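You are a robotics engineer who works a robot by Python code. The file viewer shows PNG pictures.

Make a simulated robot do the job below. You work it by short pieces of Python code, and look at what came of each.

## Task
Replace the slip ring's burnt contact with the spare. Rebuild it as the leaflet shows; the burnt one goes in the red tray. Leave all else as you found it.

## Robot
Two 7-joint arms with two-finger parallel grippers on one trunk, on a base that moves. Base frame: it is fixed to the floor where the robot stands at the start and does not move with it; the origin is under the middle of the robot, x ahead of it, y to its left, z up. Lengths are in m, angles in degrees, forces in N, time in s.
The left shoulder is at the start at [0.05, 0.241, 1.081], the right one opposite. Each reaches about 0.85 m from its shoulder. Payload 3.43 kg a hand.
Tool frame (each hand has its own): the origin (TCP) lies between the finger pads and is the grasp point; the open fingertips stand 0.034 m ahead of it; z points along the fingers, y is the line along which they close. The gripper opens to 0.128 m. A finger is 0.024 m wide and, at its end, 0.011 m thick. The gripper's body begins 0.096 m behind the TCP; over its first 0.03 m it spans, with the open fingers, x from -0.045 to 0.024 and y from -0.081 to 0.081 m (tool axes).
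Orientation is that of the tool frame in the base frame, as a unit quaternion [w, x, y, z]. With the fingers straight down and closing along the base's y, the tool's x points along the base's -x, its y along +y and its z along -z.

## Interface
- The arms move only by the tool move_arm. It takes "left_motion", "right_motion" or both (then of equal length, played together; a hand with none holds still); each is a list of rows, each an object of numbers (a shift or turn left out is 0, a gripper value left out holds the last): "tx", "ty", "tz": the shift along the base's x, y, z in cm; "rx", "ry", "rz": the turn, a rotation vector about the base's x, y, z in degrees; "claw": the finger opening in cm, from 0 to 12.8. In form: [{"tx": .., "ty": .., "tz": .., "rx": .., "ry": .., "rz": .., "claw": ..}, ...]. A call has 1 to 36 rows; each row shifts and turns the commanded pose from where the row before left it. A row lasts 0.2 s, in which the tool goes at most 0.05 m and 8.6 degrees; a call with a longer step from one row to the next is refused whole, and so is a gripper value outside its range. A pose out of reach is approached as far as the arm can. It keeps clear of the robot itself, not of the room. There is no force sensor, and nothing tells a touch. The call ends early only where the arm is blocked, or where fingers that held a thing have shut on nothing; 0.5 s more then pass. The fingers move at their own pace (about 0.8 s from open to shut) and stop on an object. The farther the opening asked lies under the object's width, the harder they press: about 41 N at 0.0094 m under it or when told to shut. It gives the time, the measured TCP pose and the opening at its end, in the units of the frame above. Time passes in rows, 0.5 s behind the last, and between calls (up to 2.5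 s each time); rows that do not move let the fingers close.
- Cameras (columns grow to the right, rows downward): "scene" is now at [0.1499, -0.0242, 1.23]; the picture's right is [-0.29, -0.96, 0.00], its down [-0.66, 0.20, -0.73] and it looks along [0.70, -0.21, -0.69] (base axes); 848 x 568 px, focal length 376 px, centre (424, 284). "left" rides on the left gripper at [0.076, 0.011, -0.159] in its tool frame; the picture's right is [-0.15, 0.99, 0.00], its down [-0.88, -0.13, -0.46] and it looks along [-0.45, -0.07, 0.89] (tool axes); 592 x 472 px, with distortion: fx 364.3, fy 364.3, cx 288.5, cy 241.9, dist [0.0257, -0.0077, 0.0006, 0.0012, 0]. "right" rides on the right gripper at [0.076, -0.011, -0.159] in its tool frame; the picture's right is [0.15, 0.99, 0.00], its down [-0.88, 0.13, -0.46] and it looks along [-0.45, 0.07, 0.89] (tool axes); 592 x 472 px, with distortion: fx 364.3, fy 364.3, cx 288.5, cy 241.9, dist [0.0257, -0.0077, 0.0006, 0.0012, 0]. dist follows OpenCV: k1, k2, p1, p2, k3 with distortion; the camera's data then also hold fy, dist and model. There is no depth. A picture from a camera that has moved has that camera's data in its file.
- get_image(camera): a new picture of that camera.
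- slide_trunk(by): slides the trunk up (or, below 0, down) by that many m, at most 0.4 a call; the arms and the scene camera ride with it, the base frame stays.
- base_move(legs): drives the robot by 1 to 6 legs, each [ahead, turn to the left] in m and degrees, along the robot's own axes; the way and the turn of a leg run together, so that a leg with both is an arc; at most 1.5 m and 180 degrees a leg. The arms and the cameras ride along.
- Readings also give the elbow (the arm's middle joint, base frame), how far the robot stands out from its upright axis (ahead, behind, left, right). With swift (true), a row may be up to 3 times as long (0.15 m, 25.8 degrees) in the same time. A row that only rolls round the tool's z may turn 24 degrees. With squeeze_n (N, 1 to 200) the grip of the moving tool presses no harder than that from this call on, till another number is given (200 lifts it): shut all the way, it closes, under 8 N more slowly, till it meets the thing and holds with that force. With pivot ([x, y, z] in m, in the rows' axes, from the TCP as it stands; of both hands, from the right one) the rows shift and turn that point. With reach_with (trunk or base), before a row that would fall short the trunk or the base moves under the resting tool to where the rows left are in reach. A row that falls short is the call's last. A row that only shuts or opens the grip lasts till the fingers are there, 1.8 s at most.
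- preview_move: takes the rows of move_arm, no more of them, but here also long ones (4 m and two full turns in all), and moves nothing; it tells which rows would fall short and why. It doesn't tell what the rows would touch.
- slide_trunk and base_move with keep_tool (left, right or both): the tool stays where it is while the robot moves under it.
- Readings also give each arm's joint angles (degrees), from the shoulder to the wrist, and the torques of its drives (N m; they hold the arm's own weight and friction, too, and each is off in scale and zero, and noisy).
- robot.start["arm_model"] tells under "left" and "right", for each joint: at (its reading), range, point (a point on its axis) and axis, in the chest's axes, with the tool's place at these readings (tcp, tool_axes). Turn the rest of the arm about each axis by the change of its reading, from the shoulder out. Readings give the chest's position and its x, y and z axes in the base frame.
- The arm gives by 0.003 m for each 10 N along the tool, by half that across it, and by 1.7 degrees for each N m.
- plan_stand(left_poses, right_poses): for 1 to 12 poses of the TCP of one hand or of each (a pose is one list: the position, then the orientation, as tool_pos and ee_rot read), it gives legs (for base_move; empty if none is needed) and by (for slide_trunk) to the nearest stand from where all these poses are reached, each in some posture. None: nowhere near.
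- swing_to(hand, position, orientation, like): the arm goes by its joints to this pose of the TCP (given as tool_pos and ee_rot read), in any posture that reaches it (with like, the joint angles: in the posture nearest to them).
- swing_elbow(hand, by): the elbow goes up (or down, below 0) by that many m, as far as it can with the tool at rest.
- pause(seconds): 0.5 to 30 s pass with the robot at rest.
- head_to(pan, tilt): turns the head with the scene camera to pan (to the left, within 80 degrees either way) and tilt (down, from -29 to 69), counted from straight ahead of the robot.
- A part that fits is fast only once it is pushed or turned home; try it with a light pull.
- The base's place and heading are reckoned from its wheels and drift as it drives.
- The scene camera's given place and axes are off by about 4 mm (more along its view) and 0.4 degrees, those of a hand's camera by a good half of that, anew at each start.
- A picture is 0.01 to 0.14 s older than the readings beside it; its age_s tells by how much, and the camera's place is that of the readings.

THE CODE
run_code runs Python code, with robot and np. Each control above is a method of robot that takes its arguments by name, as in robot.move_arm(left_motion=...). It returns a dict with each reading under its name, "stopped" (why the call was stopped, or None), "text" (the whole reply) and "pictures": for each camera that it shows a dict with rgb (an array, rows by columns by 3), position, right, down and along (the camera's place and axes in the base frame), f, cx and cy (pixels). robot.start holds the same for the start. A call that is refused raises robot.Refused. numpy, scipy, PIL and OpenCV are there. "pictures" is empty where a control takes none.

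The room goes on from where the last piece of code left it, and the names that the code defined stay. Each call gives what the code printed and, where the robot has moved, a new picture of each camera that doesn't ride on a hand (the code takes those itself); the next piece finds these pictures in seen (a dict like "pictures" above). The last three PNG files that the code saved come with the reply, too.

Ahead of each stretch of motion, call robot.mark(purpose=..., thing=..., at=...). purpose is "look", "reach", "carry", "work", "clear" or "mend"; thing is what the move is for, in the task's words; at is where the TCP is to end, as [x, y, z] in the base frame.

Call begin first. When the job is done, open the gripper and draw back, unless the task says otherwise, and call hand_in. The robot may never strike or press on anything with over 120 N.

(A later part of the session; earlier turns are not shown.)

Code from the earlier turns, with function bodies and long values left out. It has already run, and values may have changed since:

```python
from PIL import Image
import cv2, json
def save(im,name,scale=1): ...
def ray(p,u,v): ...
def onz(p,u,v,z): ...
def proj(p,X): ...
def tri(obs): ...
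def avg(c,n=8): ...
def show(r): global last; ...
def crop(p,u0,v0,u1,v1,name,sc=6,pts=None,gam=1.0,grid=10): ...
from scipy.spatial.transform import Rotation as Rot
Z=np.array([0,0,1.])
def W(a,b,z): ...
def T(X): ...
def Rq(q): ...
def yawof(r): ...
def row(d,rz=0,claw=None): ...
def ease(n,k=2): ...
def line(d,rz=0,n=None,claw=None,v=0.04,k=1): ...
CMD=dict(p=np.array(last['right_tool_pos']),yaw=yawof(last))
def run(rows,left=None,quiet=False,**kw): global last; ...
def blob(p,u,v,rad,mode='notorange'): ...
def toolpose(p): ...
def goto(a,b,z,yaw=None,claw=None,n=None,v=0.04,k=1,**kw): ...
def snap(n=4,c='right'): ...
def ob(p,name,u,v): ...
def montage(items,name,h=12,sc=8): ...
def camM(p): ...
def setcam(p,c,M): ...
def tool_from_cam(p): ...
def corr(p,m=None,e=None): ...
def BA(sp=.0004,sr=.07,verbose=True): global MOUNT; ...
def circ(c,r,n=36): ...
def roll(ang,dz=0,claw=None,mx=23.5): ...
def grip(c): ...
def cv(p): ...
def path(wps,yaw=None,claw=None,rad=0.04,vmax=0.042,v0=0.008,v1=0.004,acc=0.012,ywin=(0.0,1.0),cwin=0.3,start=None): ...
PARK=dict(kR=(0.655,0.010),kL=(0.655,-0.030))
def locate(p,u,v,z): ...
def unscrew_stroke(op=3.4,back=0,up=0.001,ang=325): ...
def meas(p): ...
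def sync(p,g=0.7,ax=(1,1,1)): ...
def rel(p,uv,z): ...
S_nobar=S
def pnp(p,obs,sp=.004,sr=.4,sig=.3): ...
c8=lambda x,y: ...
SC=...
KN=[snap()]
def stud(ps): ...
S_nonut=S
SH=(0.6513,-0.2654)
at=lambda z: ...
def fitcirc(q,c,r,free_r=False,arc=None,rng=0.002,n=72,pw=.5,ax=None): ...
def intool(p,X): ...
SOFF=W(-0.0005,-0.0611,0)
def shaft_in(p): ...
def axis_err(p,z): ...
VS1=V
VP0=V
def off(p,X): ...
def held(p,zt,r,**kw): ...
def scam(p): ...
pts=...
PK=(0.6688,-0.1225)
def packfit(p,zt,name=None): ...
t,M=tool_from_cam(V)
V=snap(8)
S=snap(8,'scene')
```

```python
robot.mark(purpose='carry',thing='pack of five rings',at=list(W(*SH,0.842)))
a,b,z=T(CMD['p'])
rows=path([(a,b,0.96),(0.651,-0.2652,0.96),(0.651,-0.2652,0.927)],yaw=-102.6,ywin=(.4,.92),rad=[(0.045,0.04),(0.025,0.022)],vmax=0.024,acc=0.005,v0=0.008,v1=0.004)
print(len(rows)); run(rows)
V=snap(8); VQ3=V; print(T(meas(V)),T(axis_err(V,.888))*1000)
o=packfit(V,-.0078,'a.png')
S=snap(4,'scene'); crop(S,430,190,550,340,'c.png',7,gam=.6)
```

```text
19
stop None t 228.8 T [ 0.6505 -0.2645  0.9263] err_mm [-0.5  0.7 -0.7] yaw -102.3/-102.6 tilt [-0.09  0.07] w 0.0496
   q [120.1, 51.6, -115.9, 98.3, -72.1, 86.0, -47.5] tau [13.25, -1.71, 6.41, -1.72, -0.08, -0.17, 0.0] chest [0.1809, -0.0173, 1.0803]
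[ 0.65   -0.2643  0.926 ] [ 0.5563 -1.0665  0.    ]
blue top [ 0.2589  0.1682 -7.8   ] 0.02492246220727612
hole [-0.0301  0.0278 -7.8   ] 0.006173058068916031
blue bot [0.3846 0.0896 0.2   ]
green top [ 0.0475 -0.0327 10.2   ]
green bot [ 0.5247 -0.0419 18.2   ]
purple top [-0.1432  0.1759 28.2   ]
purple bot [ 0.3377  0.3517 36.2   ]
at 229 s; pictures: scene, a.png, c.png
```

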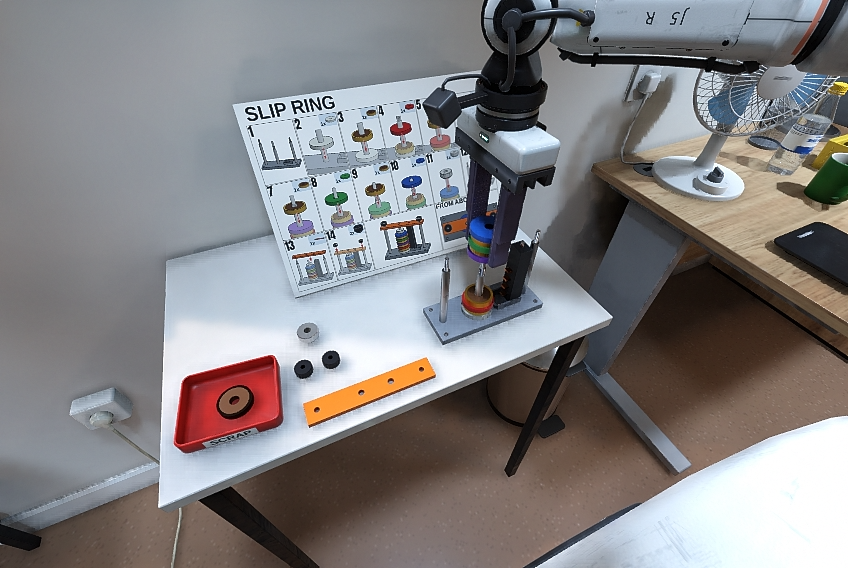

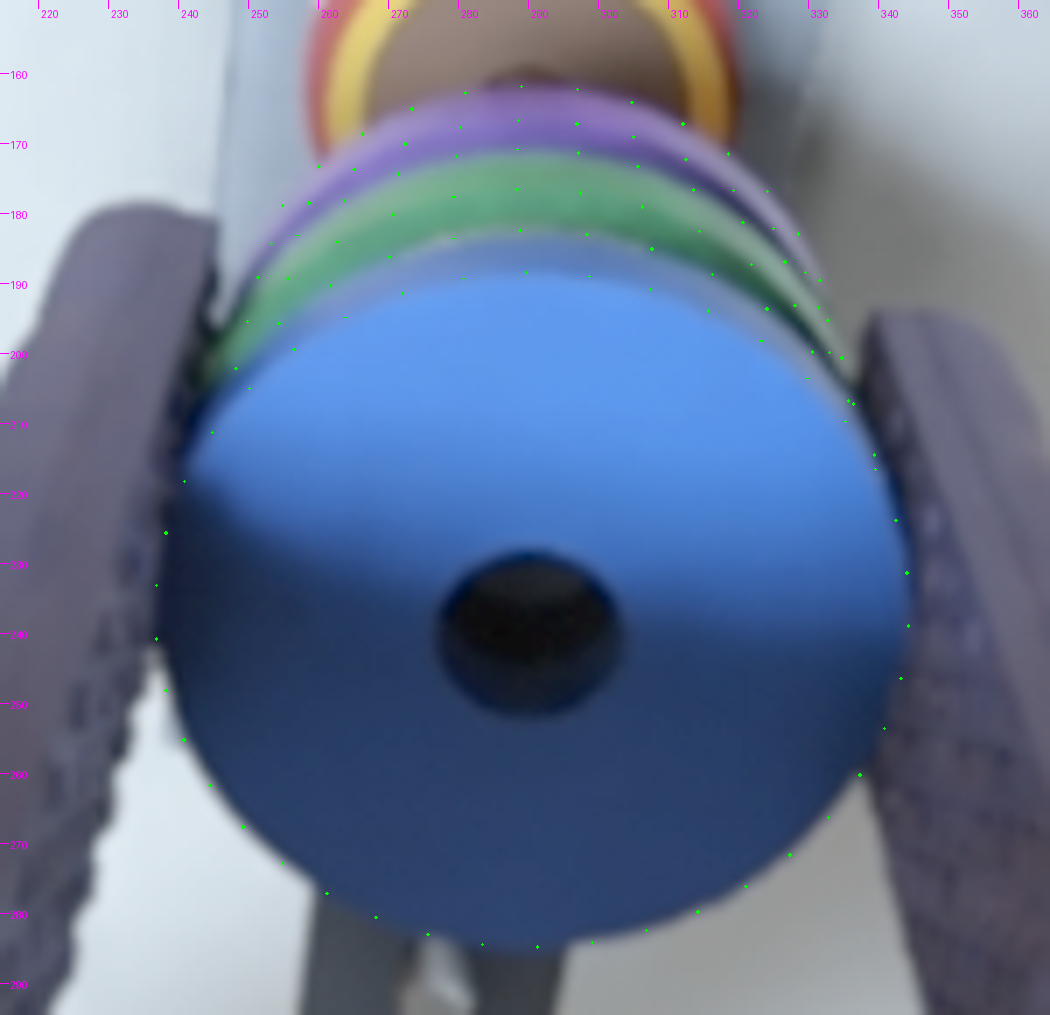

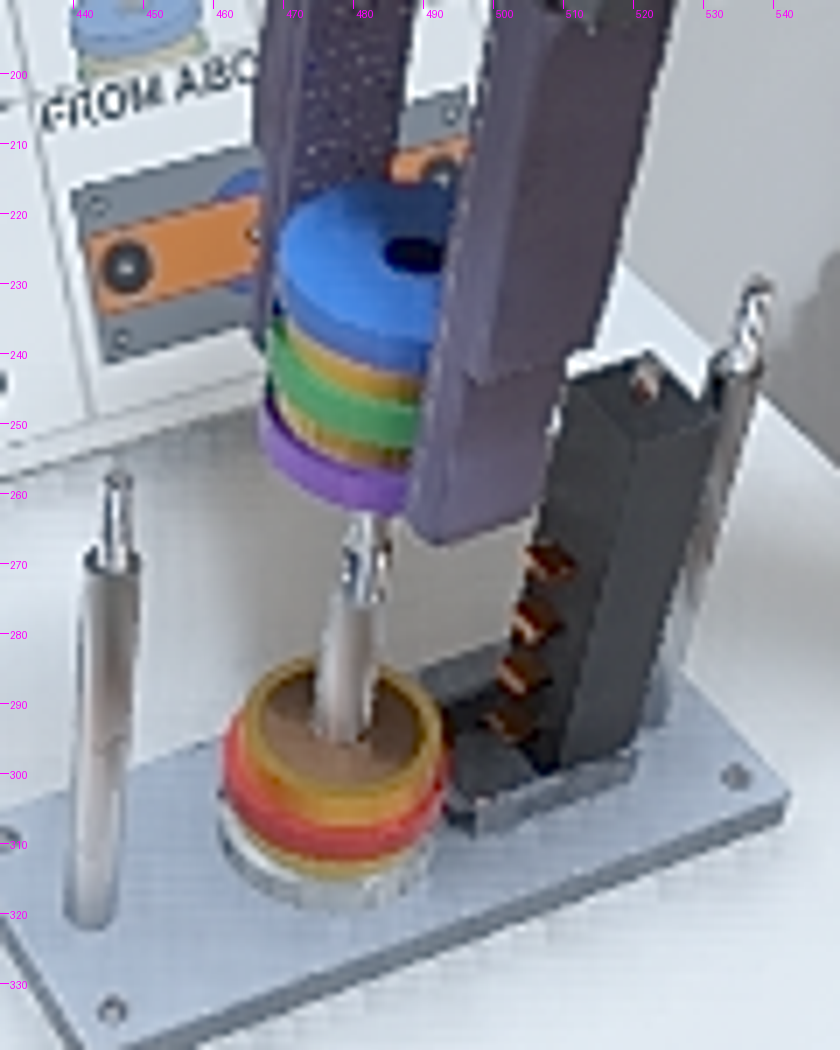

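```python
def down_to(z,e,w):
    dz=z-CMD['p'][2]; w=np.array(w,float); w/=w.sum()
    run([row(Z*dz*x+e*([.7,.3]+[0]*40)[i]) for i,x in enumerate(w)])
    V=snap(); ez=meas(V)[2]-CMD['p'][2]; print('   meas',T(meas(V)),'ez',round(ez*1000,1)); return V,ez
e=axis_err(V,.888); sync(V,.7)
for z,w in [(0.888,[3,6,8,8,6,4,3]),(0.870,[3,4,4,4,3]),(0.842,[3,5,6,6,5,3])]:
    V,ez=down_to(z,e,w); e=axis_err(V,.863)*.7; print('   axis',T(e/.7)*1000)
    Xh=held(V,-.0078,.00625)
    if ez>0.0018 or last['right_joint torques'][0]<12.0 or abs(intool(V,Xh)[0])>.4: print('resist'); break
crop(V,190,40,400,335,'b.png',4,gam=.6)
S=snap(4,'scene'); crop(S,430,210,550,340,'c.png',8,gam=.6)
```

```text
sync [-0.9798  0.8619 -0.9842]
stop None t 230.5 T [ 0.6508 -0.2646  0.8879] err_mm [-0.   1.1 -0.1] yaw -102.3/-102.6 tilt [-0.18  0.14] w 0.0496
   q [117.5, 51.7, -119.0, 99.7, -74.5, 80.7, -47.1] tau [13.1, -2.57, 6.36, -2.2, -0.03, -0.15, -0.05] chest [0.1809, -0.0173, 1.0799]
   meas [ 0.6511 -0.2647  0.8884] ez 0.4
   axis [ 0.3106 -0.4088  0.    ]
held [-0.0135  0.03   -7.8   ] 6.16
stop None t 231.8 T [ 0.6512 -0.2663  0.8717] err_mm [ 0.1 -0.4  1.7] yaw -102.3/-102.6 tilt [-0.09  0.07] w 0.0496
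   q [115.5, 51.8, -119.5, 100.0, -75.9, 78.8, -46.7] tau [13.09, -2.03, 6.22, -1.53, -0.15, -0.09, -0.02] chest [0.1809, -0.0173, 1.0799]
   meas [ 0.6514 -0.2654  0.8712] ez 1.2
   axis [-0.0178  0.0825  0.    ]
held [-0.0512  0.0551 -7.8   ] 6.25
stop None t 233.3 T [ 0.651  -0.2666  0.8427] err_mm [-0.1 -0.7  0.7] yaw -102.3/-102.6 tilt [-0.18  0.14] w 0.0496
   q [112.3, 51.8, -120.3, 100.3, -78.3, 75.5, -46.1] tau [13.06, -0.83, 5.62, -1.72, -0.39, 0.4, -0.01] chest [0.1809, -0.0171, 1.0799]
   meas [ 0.6512 -0.2655  0.8429] ez 0.9
   axis [ 0.326 -0.294  0.   ]
held [ 0.3864 -0.6301 -7.8   ] 5.77
at 233 s; pictures: scene, b.png, c.png
```

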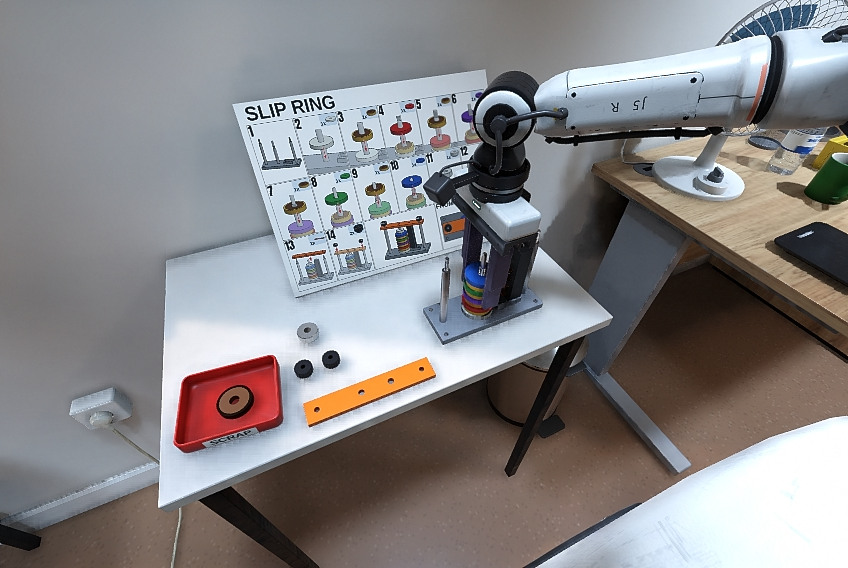

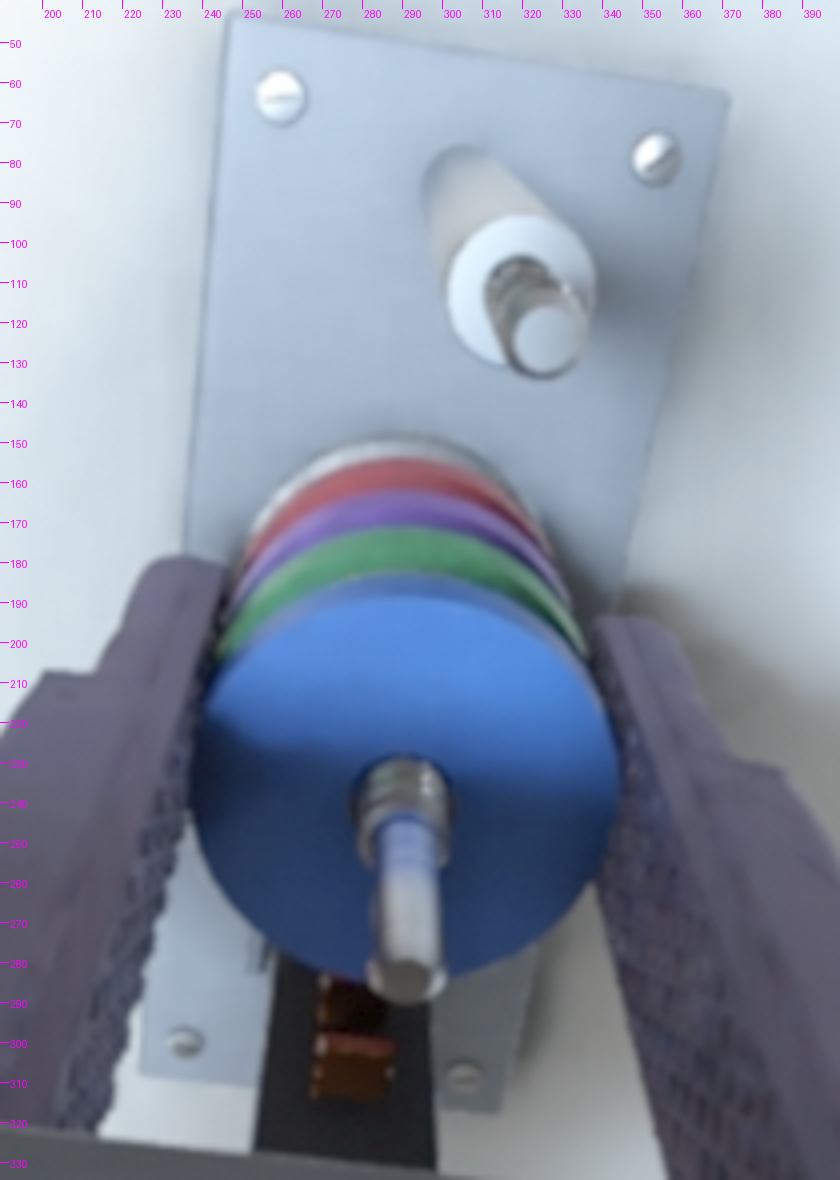

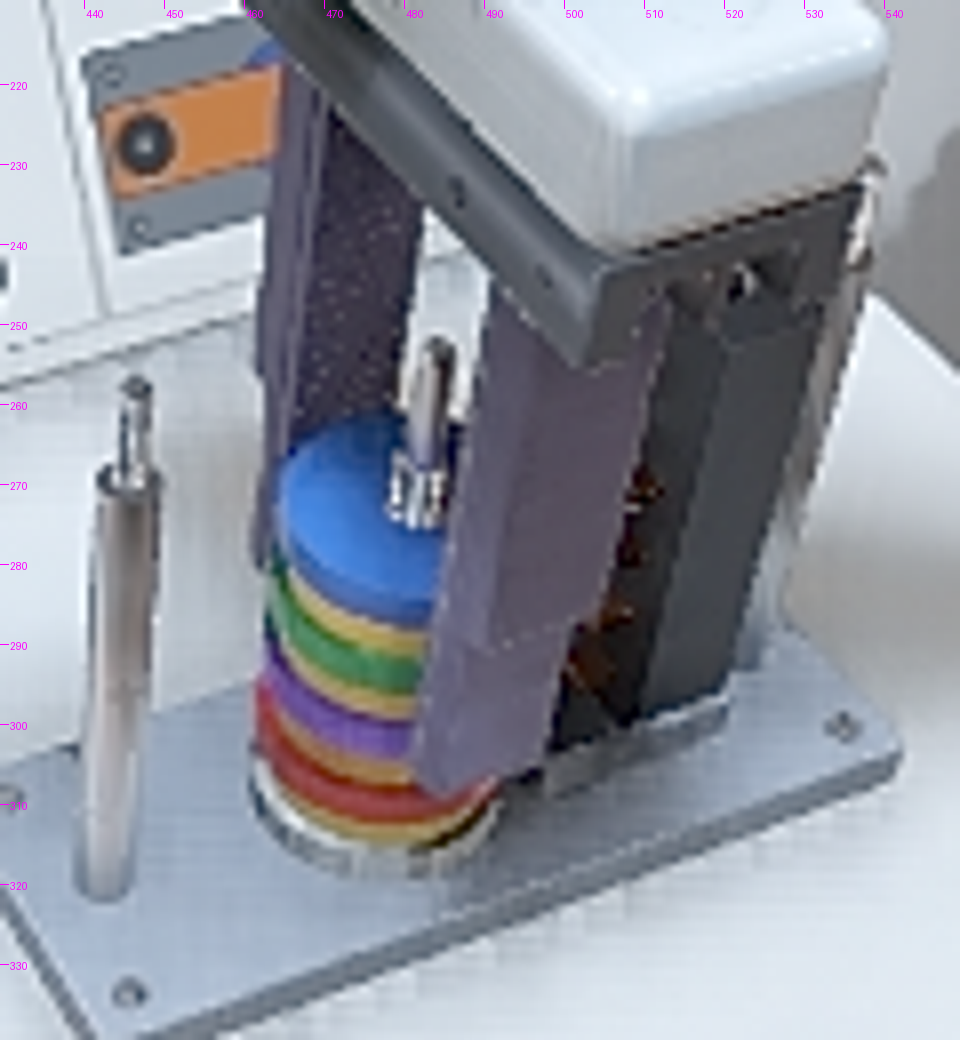

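```python
run(line(W(0.0002,-0.0002,-0.0018),n=2))
robot.mark(purpose='clear',thing='pack of five rings',at=list(CMD['p']))
run(grip(6.2),quiet=True); VQ5=snap()
X,rr=fitcirc(corr(VQ5),W(*SH,.850),.025,True,arc=[(200,250),(290,340),(50,130)]); print('blue',T(X),rr)
X,rr=fitcirc(corr(VS1),W(*SH,.850),.025,True,arc=[(200,250),(290,340),(50,130)]); print('blue before',T(X),rr)
X,rr=fitcirc(corr(VP0),W(*PARK['nut'],.772),.0155,True); print('nut',T(X),rr); NP=T(X)[:2]
robot.mark(purpose='reach',thing='shaft nut',at=list(W(*NP,0.797)))
a,b,z=T(CMD['p'])
run(path([(a,b,0.955),(*NP,0.955),(*NP,0.812)],claw=4.5,cwin=.35,rad=[(0.035,0.05),(0.13,0.11)],v0=.012,v1=0.008))
V=snap(); print(T(meas(V)))
X,rr=fitcirc(corr(V),W(*NP,.772),.005,True); print('nut hole',T(X),rr,intool(V,X))
X2,r2=fitcirc(corr(V),W(*NP,.772),.0155,True,arc=[(170,370)]); print('nut',T(X2),r2,intool(V,X2))
crop(V,220,140,360,270,'b.png',7,proj(corr(V),np.vstack([circ(X,rr,16),circ(X2,r2)])),gam=.6)
S=snap(4,'scene'); Image.fromarray(np.hstack([cv2.resize((255*(s['rgb'][230:330,440:540]/255.)**.6).astype(np.uint8),None,fx=8,fy=8,interpolation=cv2.INTER_CUBIC) for s in [S_nonut,S]])).save('a.png')
```

```text
stop None t 234.0 T [ 0.651  -0.2662  0.8414] err_mm [-0.3 -0.1  1.2] yaw -102.3/-102.6 tilt [-0.18  0.14] w 0.0496
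   q [112.2, 51.7, -120.3, 100.2, -78.4, 75.5, -46.2] tau [12.71, -0.42, 5.74, -2.7, -0.66, 0.29, -0.04] chest [0.1808, -0.0171, 1.0799]
stop None t 235.0 T [ 0.6508 -0.2664  0.8426] err_mm [-0.5 -0.3  2.4] yaw -102.8/-102.6 tilt [-0.09  0.07] w 0.0614
blue [ 0.6517 -0.2625  0.85  ] 0.02490653417648186
blue before [ 0.6513 -0.2635  0.85  ] 0.02488915946169117
nut [ 0.7173 -0.0082  0.772 ] 0.015355512634663553
stop None t 238.5 T [ 0.7175 -0.0067  0.8126] err_mm [0.2 1.5 0.6] yaw -102.5/-102.6 tilt [0.06 0.25] w 0.0457
   q [100.8, 6.3, -114.9, 66.8, -70.0, 73.0, -34.1] tau [16.79, 1.48, 4.97, -1.71, -0.1, -0.18, 0.02] chest [0.1808, -0.0172, 1.08]
[ 0.7172 -0.0069  0.813 ]
nut hole [ 0.7176 -0.0092  0.772 ] 0.005150424161492274 [-2.3042  0.7299 41.4545]
nut [ 0.7181 -0.0085  0.772 ] 0.015511301298063485 [-1.5671  1.2091 41.4584]
at 238 s; pictures: scene, b.png, a.png
```

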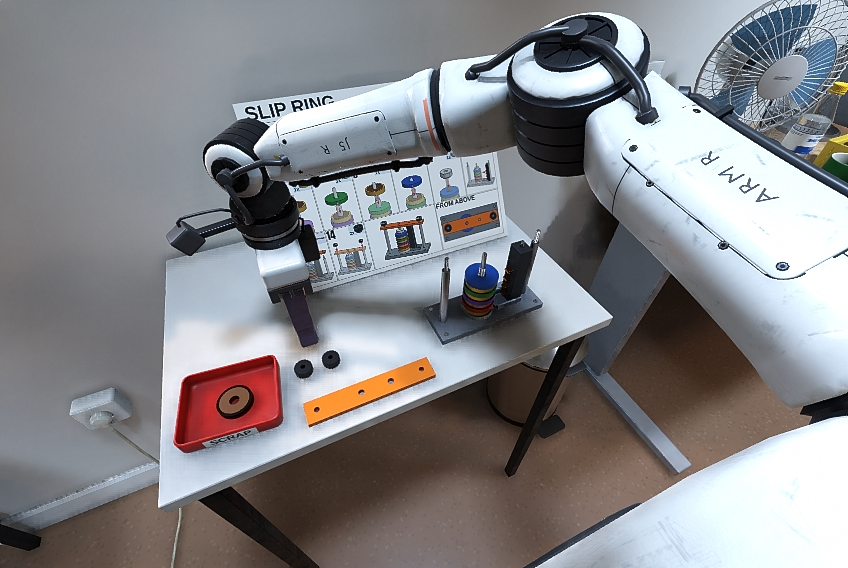

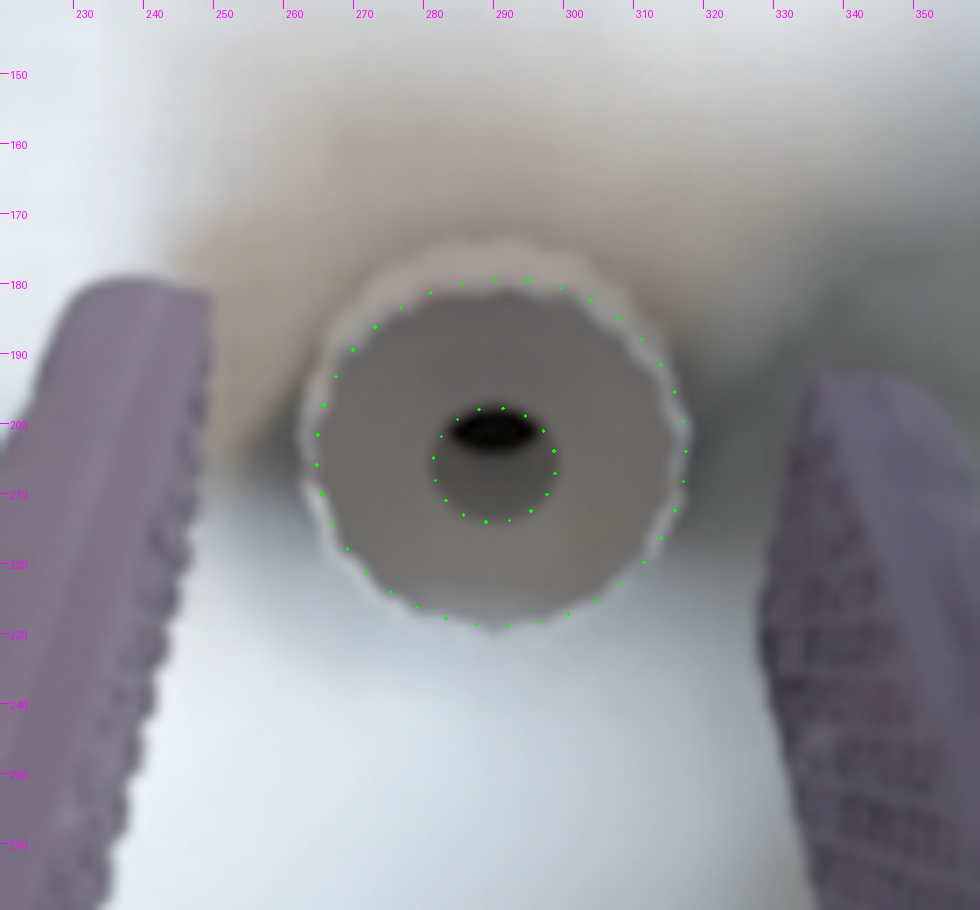

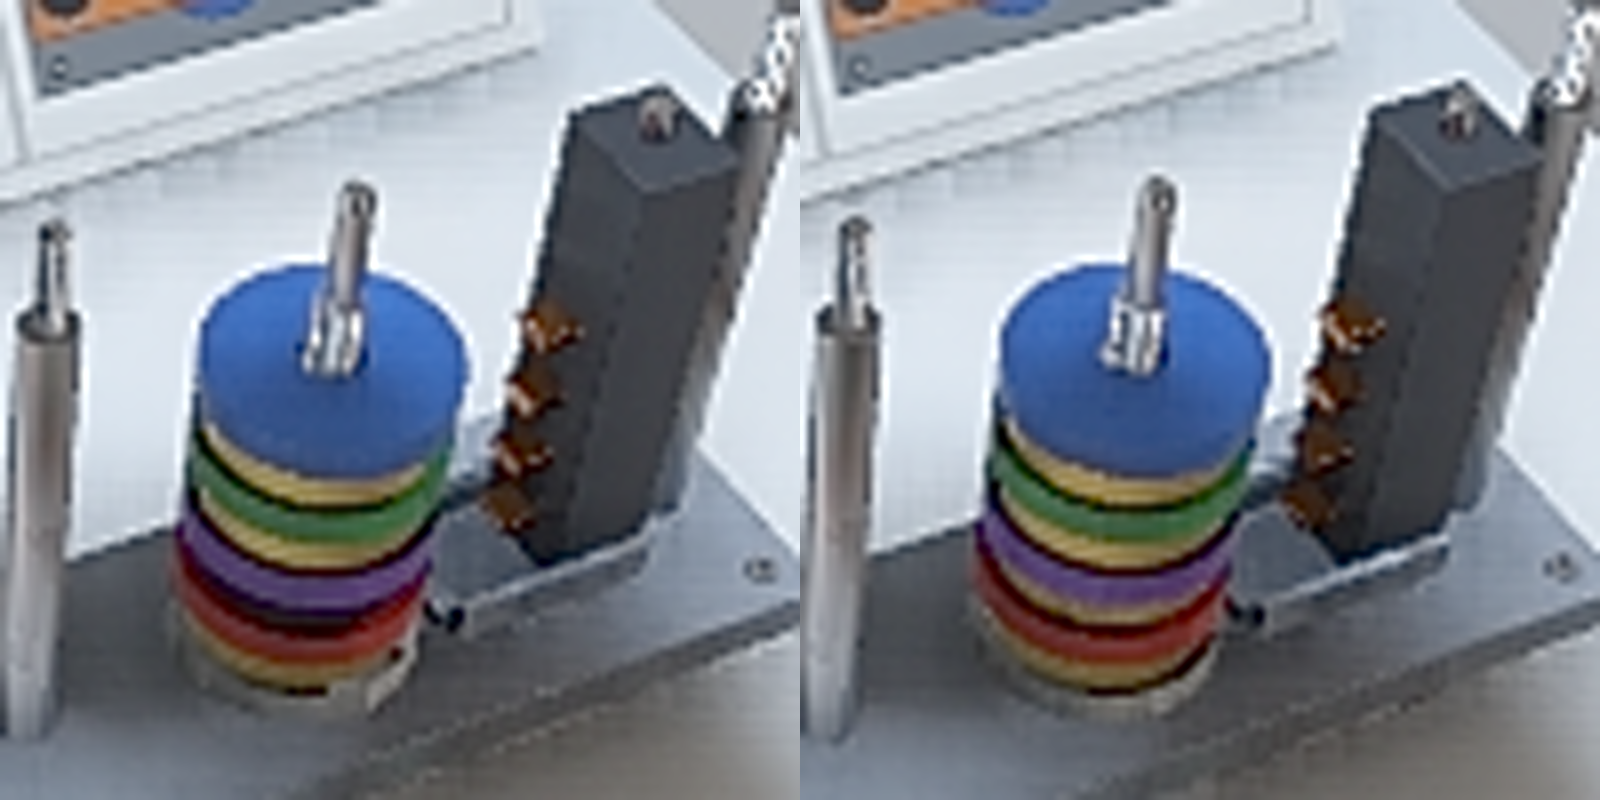

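```python
sync(V,.7)
run(line(W(0.0006,-0.0017,0.797-CMD['p'][2]),n=3)+grip(0),squeeze_n=30); VN1=snap(); print(T(meas(VN1)))
zt=meas(VN1)[2]-.7733; held(VN1,zt,.005)
assert 0.029<last['right_gripper_width']<0.033
robot.mark(purpose='carry',thing='shaft nut',at=list(W(*SH,0.893)))
a,b,z=T(CMD['p'])
run(path([(a,b,0.96),(*SH,0.96),(*SH,0.928)],rad=[(0.12,0.10),(0.03,0.025)],v0=.012,v1=0.005))
V=snap(); VN2=V; print(T(meas(V)),T(axis_err(V,.888))*1000)
Xh=held(V,zt,.005); NOFF=off(V,Xh); print(T(NOFF)*1000)
crop(V,220,60,360,270,'b.png',5,proj(corr(V),np.vstack([circ(Xh,.0051,16),circ(shaft_in(V)-SOFF,.0059,16)])),gam=.6)
```

```text
sync [-0.0963  1.3109  1.0336]
stop None t 240.8 T [ 0.7176 -0.0106  0.7984] err_mm [-0.2 -1.6  1.4] yaw -102.5/-102.6 tilt [-0.03  0.32] w 0.0307
   q [99.1, 6.4, -115.5, 66.5, -70.9, 71.6, -34.3] tau [16.58, 0.44, 5.03, -2.2, -0.07, -0.1, 0.03] chest [0.1808, -0.0172, 1.08]
[ 0.7179 -0.0099  0.7978]
held [-0.7606  0.1828 24.5486] 5.16
stop None t 244.1 T [ 0.6519 -0.2659  0.929 ] err_mm [ 0.6 -0.5  1. ] yaw -102.7/-102.6 tilt [-0.07 -0.09] w 0.0307
   q [120.9, 51.1, -116.8, 97.7, -71.6, 86.0, -47.8] tau [12.51, -2.07, 5.92, -1.95, -0.08, -0.11, -0.01] chest [0.1808, -0.0172, 1.0804]
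[ 0.6522 -0.2654  0.9291] [-0.8912  0.8137  0.    ]
held [-0.7118  0.2085 24.5486] 5.15
[ 0.2019 -0.7138  0.    ]
at 244 s; pictures: scene, b.png
```

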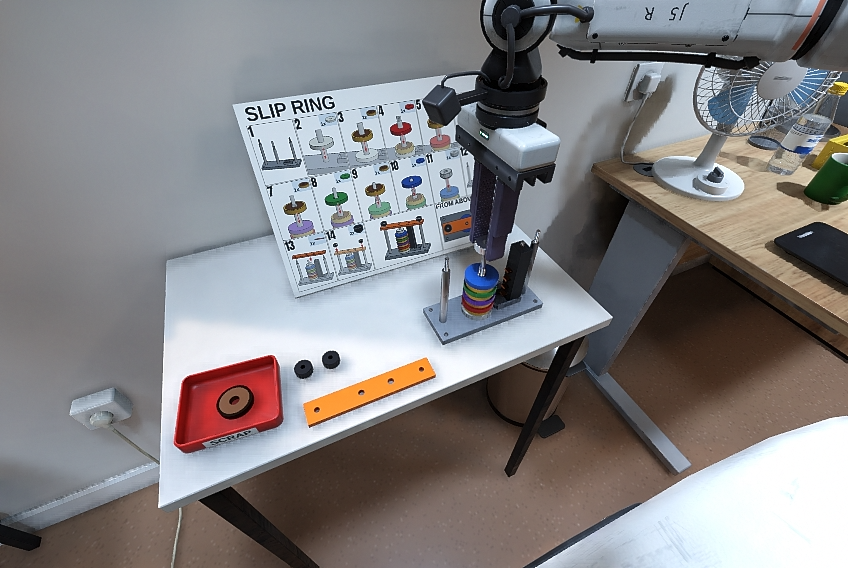

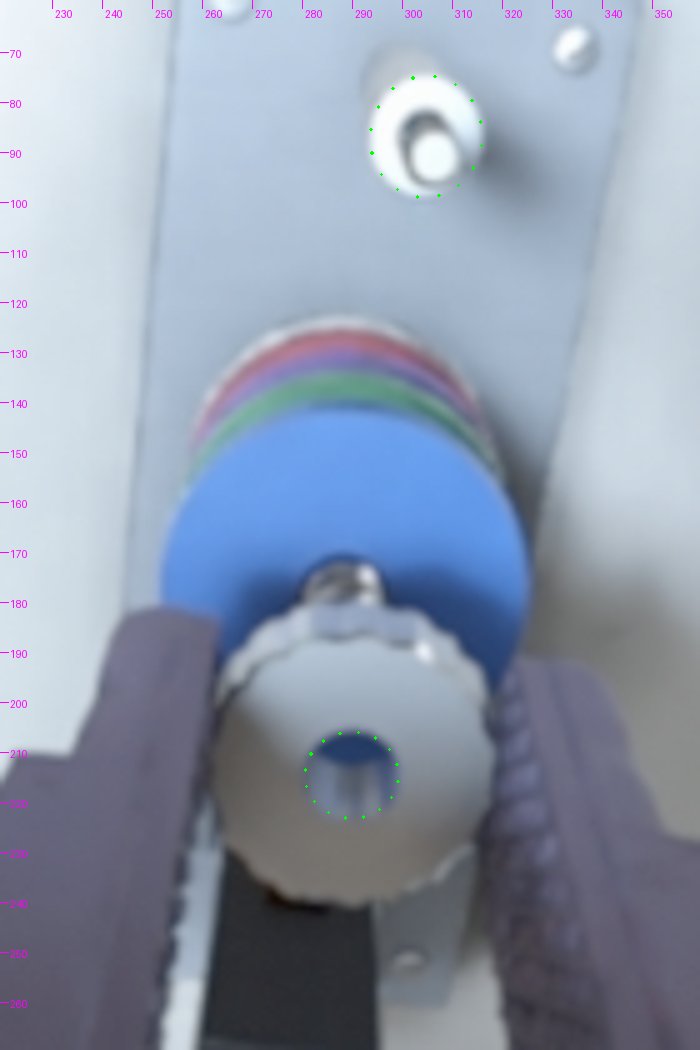

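```python
e=W(-0.001,0.0013,0); sync(V,.7)
V,ez=down_to(0.916,e,[1,2,3,3,3]); e=(axis_err(V,.87)-NOFF); print(T(e)*1000)
if ez<0.0018 and last['right_joint torques'][0]>11.3:
    V,ez=down_to(0.898,e*.7,[3,5,4,3,2]); e=(axis_err(V,.86)-NOFF); print(T(e)*1000)
crop(V,220,60,360,270,'b.png',5,gam=.6)
S=snap(4,'scene'); crop(S,430,210,550,340,'c.png',8,gam=.6)
```

```text
sync [ 0.8654 -0.0163  1.1383]
stop None t 245.4 T [ 0.6507 -0.2665  0.9142] err_mm [-0.2 -2.4 -1.8] yaw -102.7/-102.6 tilt [-0.07 -0.09] w 0.0307
   q [119.6, 51.3, -117.2, 98.6, -72.6, 84.5, -47.2] tau [12.56, -1.8, 5.91, -2.12, -0.11, -0.14, -0.07] chest [0.1808, -0.0172, 1.0804]
   meas [ 0.6505 -0.2651  0.9155] ez -0.5
[ 0.1844 -0.379   0.    ]
stop None t 246.6 T [ 0.652  -0.2642  0.8979] err_mm [ 0.9  0.2 -0.1] yaw -102.7/-102.6 tilt [-0.07 -0.09] w 0.0307
   q [117.7, 51.5, -117.7, 99.1, -74.1, 82.5, -46.8] tau [12.69, -1.74, 6.09, -1.49, -0.12, -0.15, 0.0] chest [0.1808, -0.0172, 1.0804]
   meas [ 0.6515 -0.2642  0.8981] ez 0.1
[-0.3707  0.1468  0.    ]
at 247 s; pictures: scene, b.png, c.png
```

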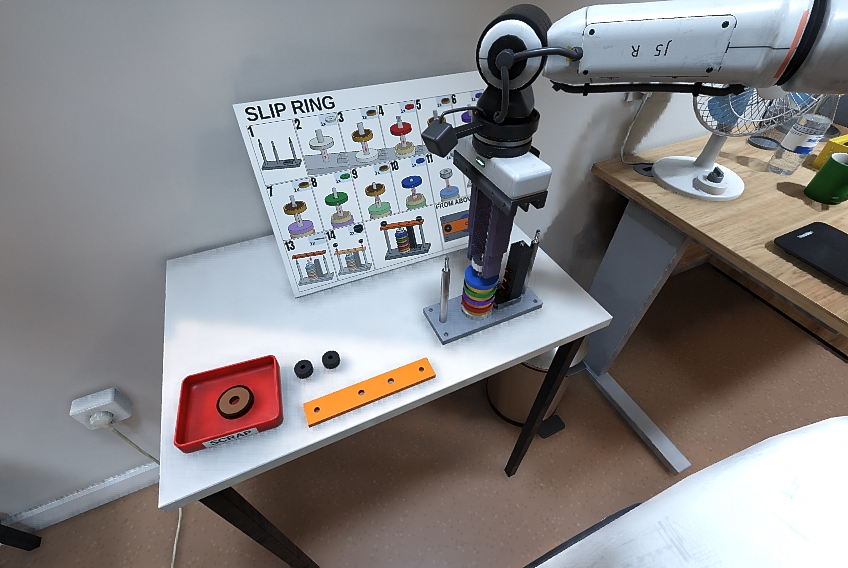

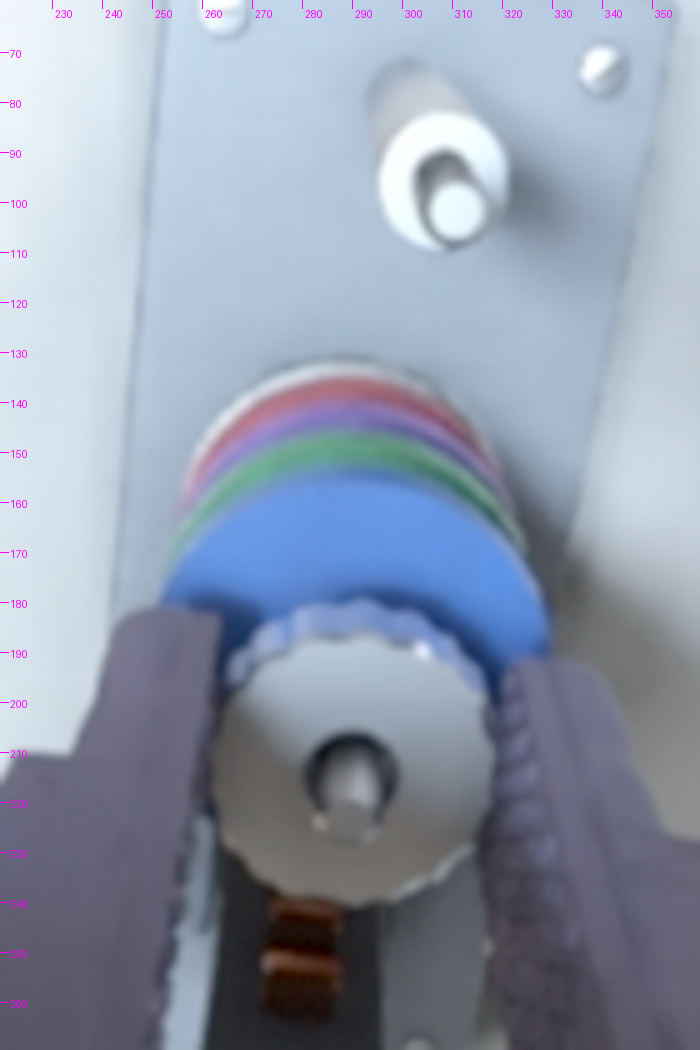

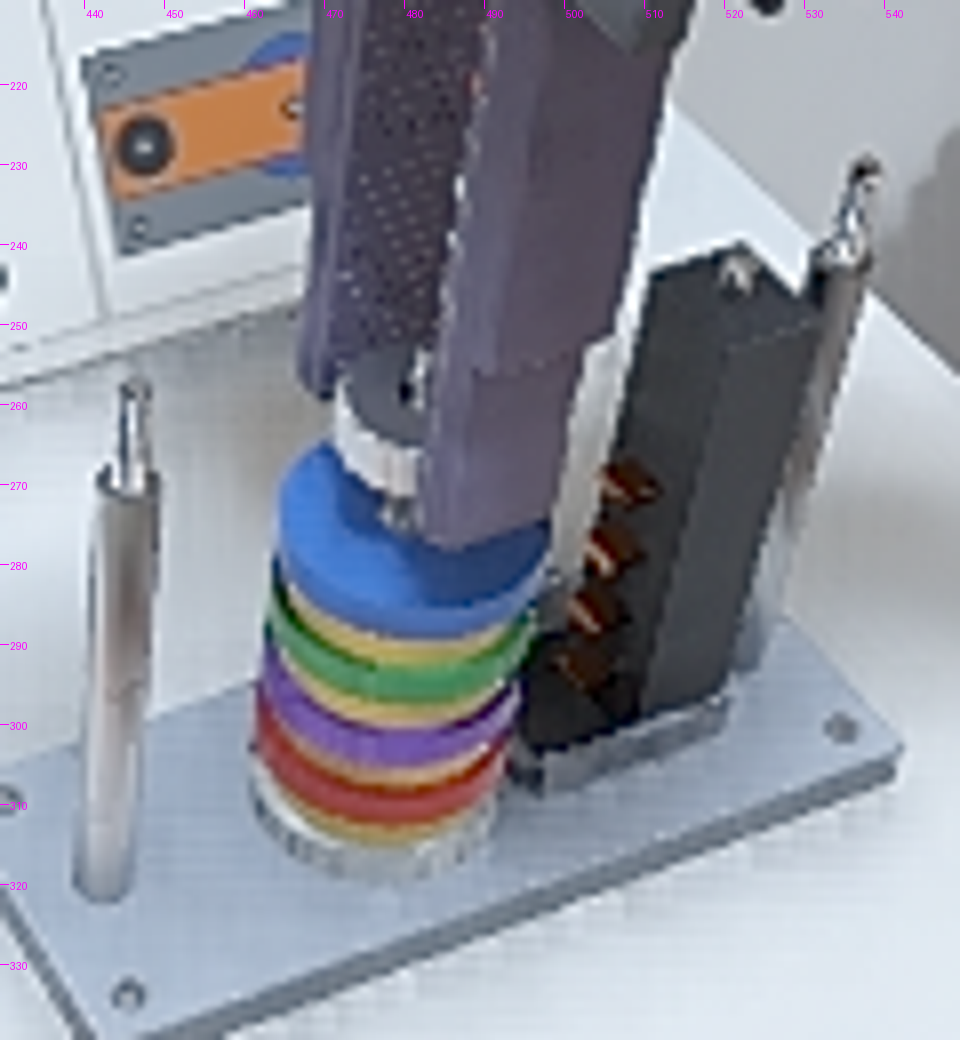

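```python
V,ez=down_to(0.890,e*.8,[2,2.5,2,1.5]); print(T(axis_err(V,.86)-NOFF)*1000)
stud([KN[0],KN[-2],V])
```

```text
stop None t 247.6 T [ 0.6511 -0.2658  0.8903] err_mm [ 0.4 -1.6  0.3] yaw -102.7/-102.6 tilt [0. 0.] w 0.0307
   q [117.0, 51.8, -117.9, 99.6, -74.8, 81.6, -46.6] tau [9.68, -2.69, 4.79, -0.61, 0.45, 0.15, 0.02] chest [0.1805, -0.0186, 1.0814]
   meas [ 0.6515 -0.2646  0.8909] ez 0.9
[-0.1906  0.5649  0.    ]
[ 0.6511 -0.2657  0.8846] [ 0.0223 -0.0622  0.1276]
[ 0.6497 -0.2662  0.8894] [-1.3884 -0.6166 -3.5335]
[ 0.6515 -0.2646  0.8909] [ 0.7877 -0.3552  0.8562]
at 248 s; pictures: scene, a.png
```

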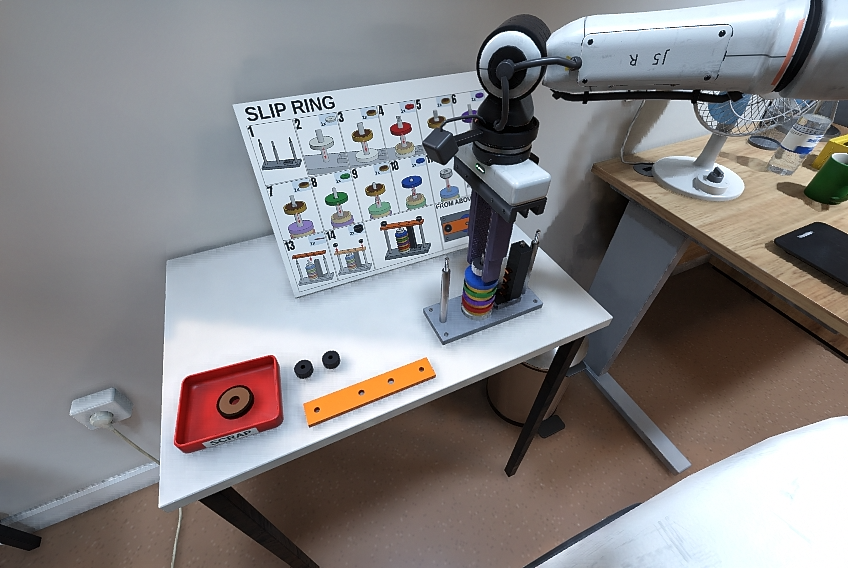

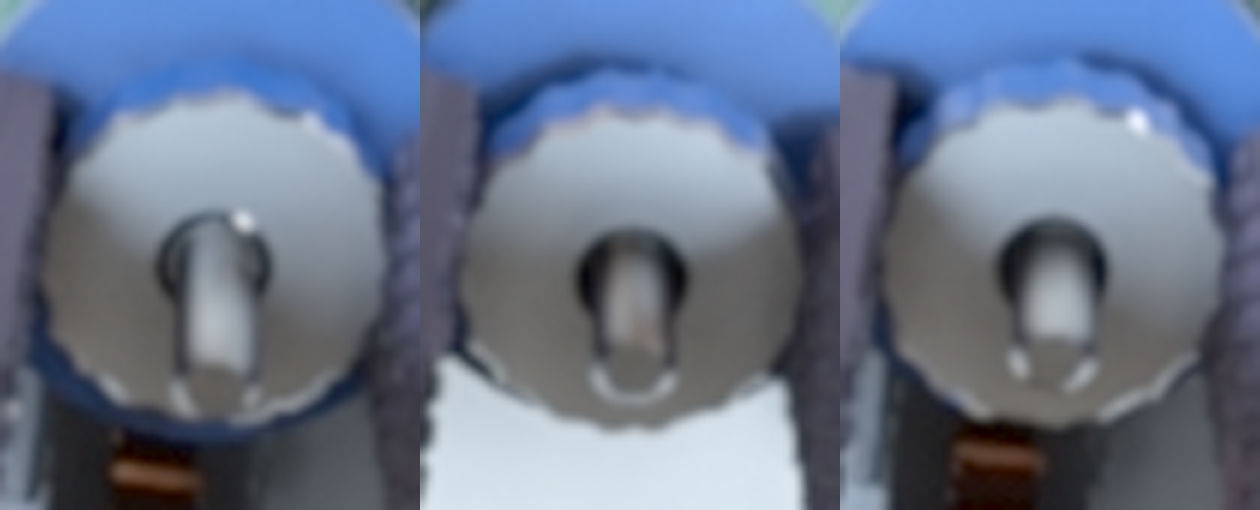

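```python
def roll_about(ang,offv,dz=0):
    rows=roll(ang,dz); th=0; prev=offv.copy()
    for o in rows:
        th+=o['rz']; cur=Rot.from_euler('z',th,degrees=True).apply(offv); d=prev-cur; prev=cur
        o['tx']+=d[0]*100;o['ty']+=d[1]*100
    return rows,prev
robot.mark(purpose='work',thing='shaft nut',at=list(W(*SH,0.886)))
rows,rem=roll_about(-203,NOFF*.6,dz=-0.0005)
run(rows); TN=[snap()]; print(T(meas(TN[-1])))
# let go, rewind on the axis, next stroke
rw=roll(320,dz=0.0012)
rw[0]['tx']+=rem[0]*100; rw[0]['ty']+=rem[1]*100
run(grip(4.1)+rw+grip(0)); TN.append(snap()); print(T(meas(TN[-1])))
run(roll(-320,dz=-0.0018)); TN.append(snap())
stud([V]+TN)
```

```text
stop None t 250.1 T [ 0.651  -0.2653  0.8903] err_mm [ 0.2 -0.1  0.8] yaw 54.5/-305.6 tilt [ 0.07 -0.09] w 0.0307
   q [122.9, 49.5, -126.3, 99.6, -71.0, 77.2, 154.9] tau [11.24, -2.39, 4.09, -1.64, -0.18, 0.15, 0.06] chest [0.1799, -0.0181, 1.0797]
[ 0.6504 -0.2659  0.8907]
stop None t 254.7 T [ 0.6511 -0.2652  0.8902] err_mm [ 0.2 -0.5 -0.5] yaw 14.7/14.4 tilt [0.11 0.04] w 0.0302
   q [108.5, 53.9, -106.4, 99.6, -79.6, 87.0, -162.7] tau [13.12, -1.7, 5.85, -1.45, -0.19, 0.09, 0.02] chest [0.18, -0.0183, 1.0802]
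[ 0.6505 -0.2658  0.8907]
stop None t 258.2 T [ 0.6514 -0.2657  0.889 ] err_mm [ 0.5 -1.   0.1] yaw 54.1/-305.6 tilt [0.09 0.07] w 0.0301
   q [122.3, 49.8, -125.8, 99.6, -71.2, 77.3, 155.3] tau [11.57, -1.99, 4.47, -1.66, -0.06, 0.45, 0.07] chest [0.1801, -0.0181, 1.0801]
[ 0.6515 -0.2646  0.8909] [ 0.7877 -0.3552  0.8562]
[ 0.6504 -0.2659  0.8907] [-0.4465 -0.7625  1.2442]
[ 0.6505 -0.2658  0.8907] [-0.3649 -1.0965 -0.0134]
[ 0.651  -0.2658  0.8889] [ 0.1699 -1.1052  0.0461]
at 258 s; pictures: scene, a.png
```

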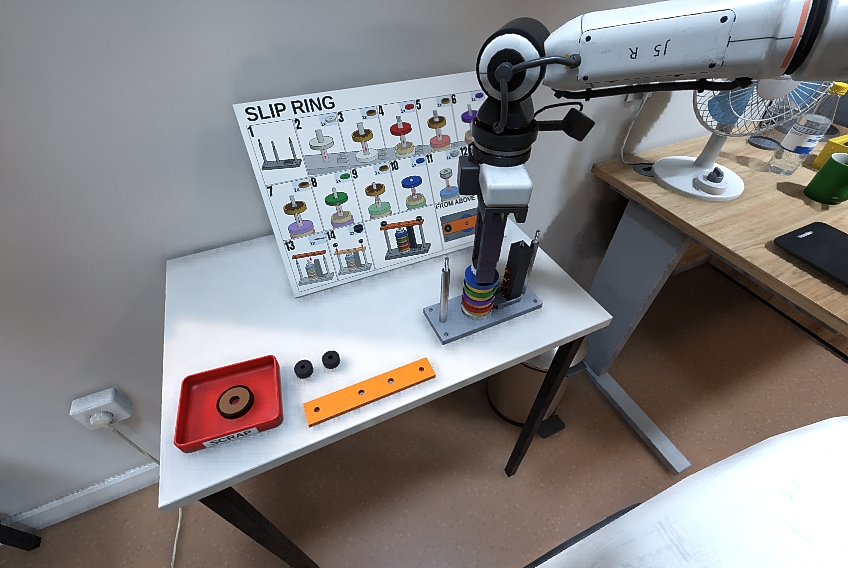

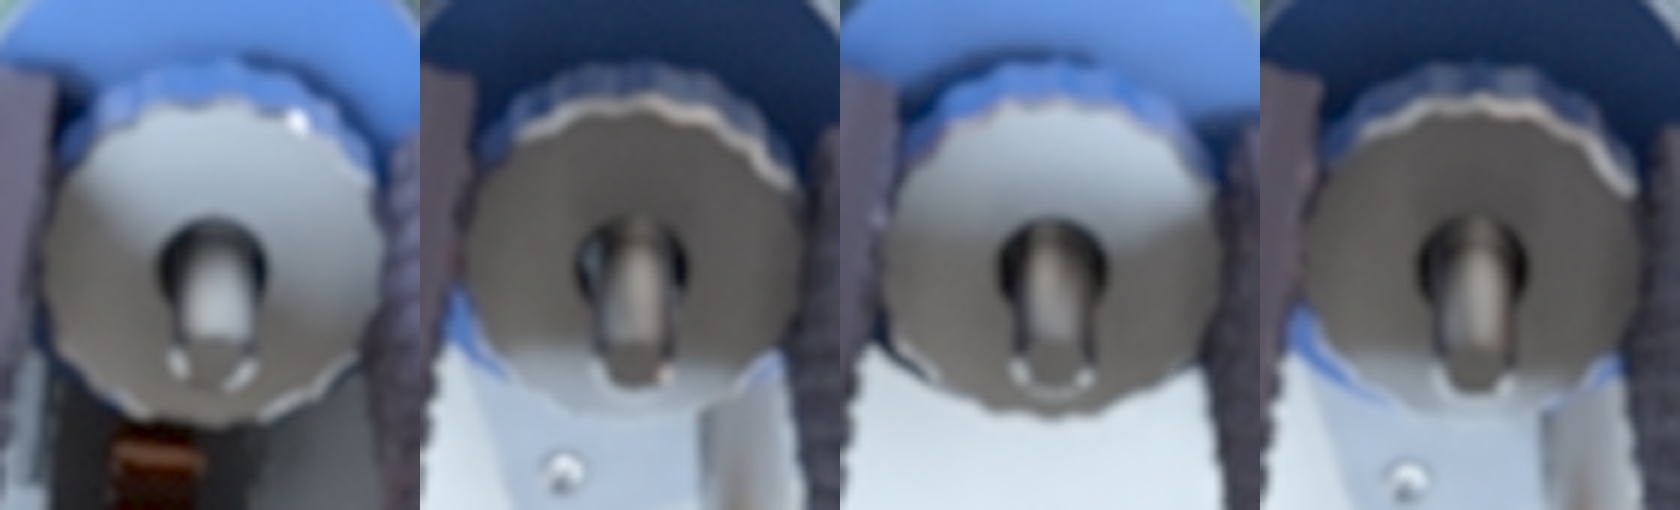

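```python
def screw_stroke(op,ang=320,back=0.0005,dn=-0.0017,part=None,**kw):
    part=part or ang
    return run(grip(op)+roll(ang,dz=back)+grip(0)+roll(-part,dz=dn*part/ang),**kw)
tot=523
for i in range(3):
    r=screw_stroke(4.1,part=320 if i<2 else 160); TN.append(snap()); tot+=320 if i<2 else 160
    if r['stopped'] or r['right_joint torques'][6]>0.2: break
else:
    for j in range(2):
        r=run(roll(-80,dz=-0.0004)); tot+=80
        if r['stopped'] or r['right_joint torques'][6]>0.2: break
    TN.append(snap())
print(tot); stud(TN[-4:])
```

```text
stop None t 266.0 T [ 0.6512 -0.266   0.8881] err_mm [ 0.4 -1.3  0.4] yaw 54.4/-305.6 tilt [-0.18 -0.14] w 0.0306
   q [121.8, 49.8, -125.7, 99.6, -71.7, 77.3, 155.3] tau [11.67, -2.96, 4.74, -1.65, 0.08, -0.14, 0.05] chest [0.1814, -0.0186, 1.0811]
stop None t 274.0 T [ 0.6516 -0.2667  0.8869] err_mm [ 0.7 -2.   0.4] yaw 54.5/-305.6 tilt [ 0.07 -0.09] w 0.0306
   q [122.0, 49.9, -126.0, 99.8, -71.6, 76.9, 155.2] tau [11.74, -2.82, 5.56, -2.16, 0.13, -0.02, 0.0] chest [0.181, -0.0185, 1.0806]
stop None t 280.6 T [ 0.6509 -0.2645  0.8847] err_mm [ 0.1  0.1 -1.4] yaw -145.7/-145.6 tilt [0.26 0.01] w 0.0299
   q [113.3, 52.8, -113.8, 99.9, -77.3, 82.9, -2.7] tau [12.84, -1.91, 5.17, -1.03, 0.18, 0.59, 0.06] chest [0.1814, -0.0185, 1.0803]
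stop None t 281.9 T [ 0.6512 -0.2663  0.8842] err_mm [ 0.3 -1.6 -1.5] yaw 134.4/-225.6 tilt [ 0.07 -0.25] w 0.0299
   q [116.7, 51.6, -118.7, 99.6, -75.2, 80.6, 76.6] tau [12.6, -2.05, 5.76, -0.84, 0.48, 0.08, 0.04] chest [0.1812, -0.0186, 1.0807]
stop None t 283.2 T [ 0.6513 -0.267   0.8847] err_mm [ 0.4 -2.3 -0.6] yaw 54.3/-305.6 tilt [-0.25 -0.06] w 0.0299
   q [121.1, 50.0, -125.1, 99.6, -72.0, 77.4, 155.4] tau [12.66, -2.96, 5.41, -1.1, 0.5, 0.18, 0.04] chest [0.1813, -0.0186, 1.0808]
1483
[ 0.6508 -0.2672  0.888 ] [-0.1073 -2.4887  0.3066]
[ 0.6504 -0.2669  0.887 ] [-0.4562 -2.2359  0.507 ]
[ 0.6511 -0.2647  0.8848] [ 0.2167  0.0238 -1.3156]
[ 0.6511 -0.2672  0.8844] [ 0.229  -2.4652 -0.9177]
at 283 s; pictures: scene, a.png
```

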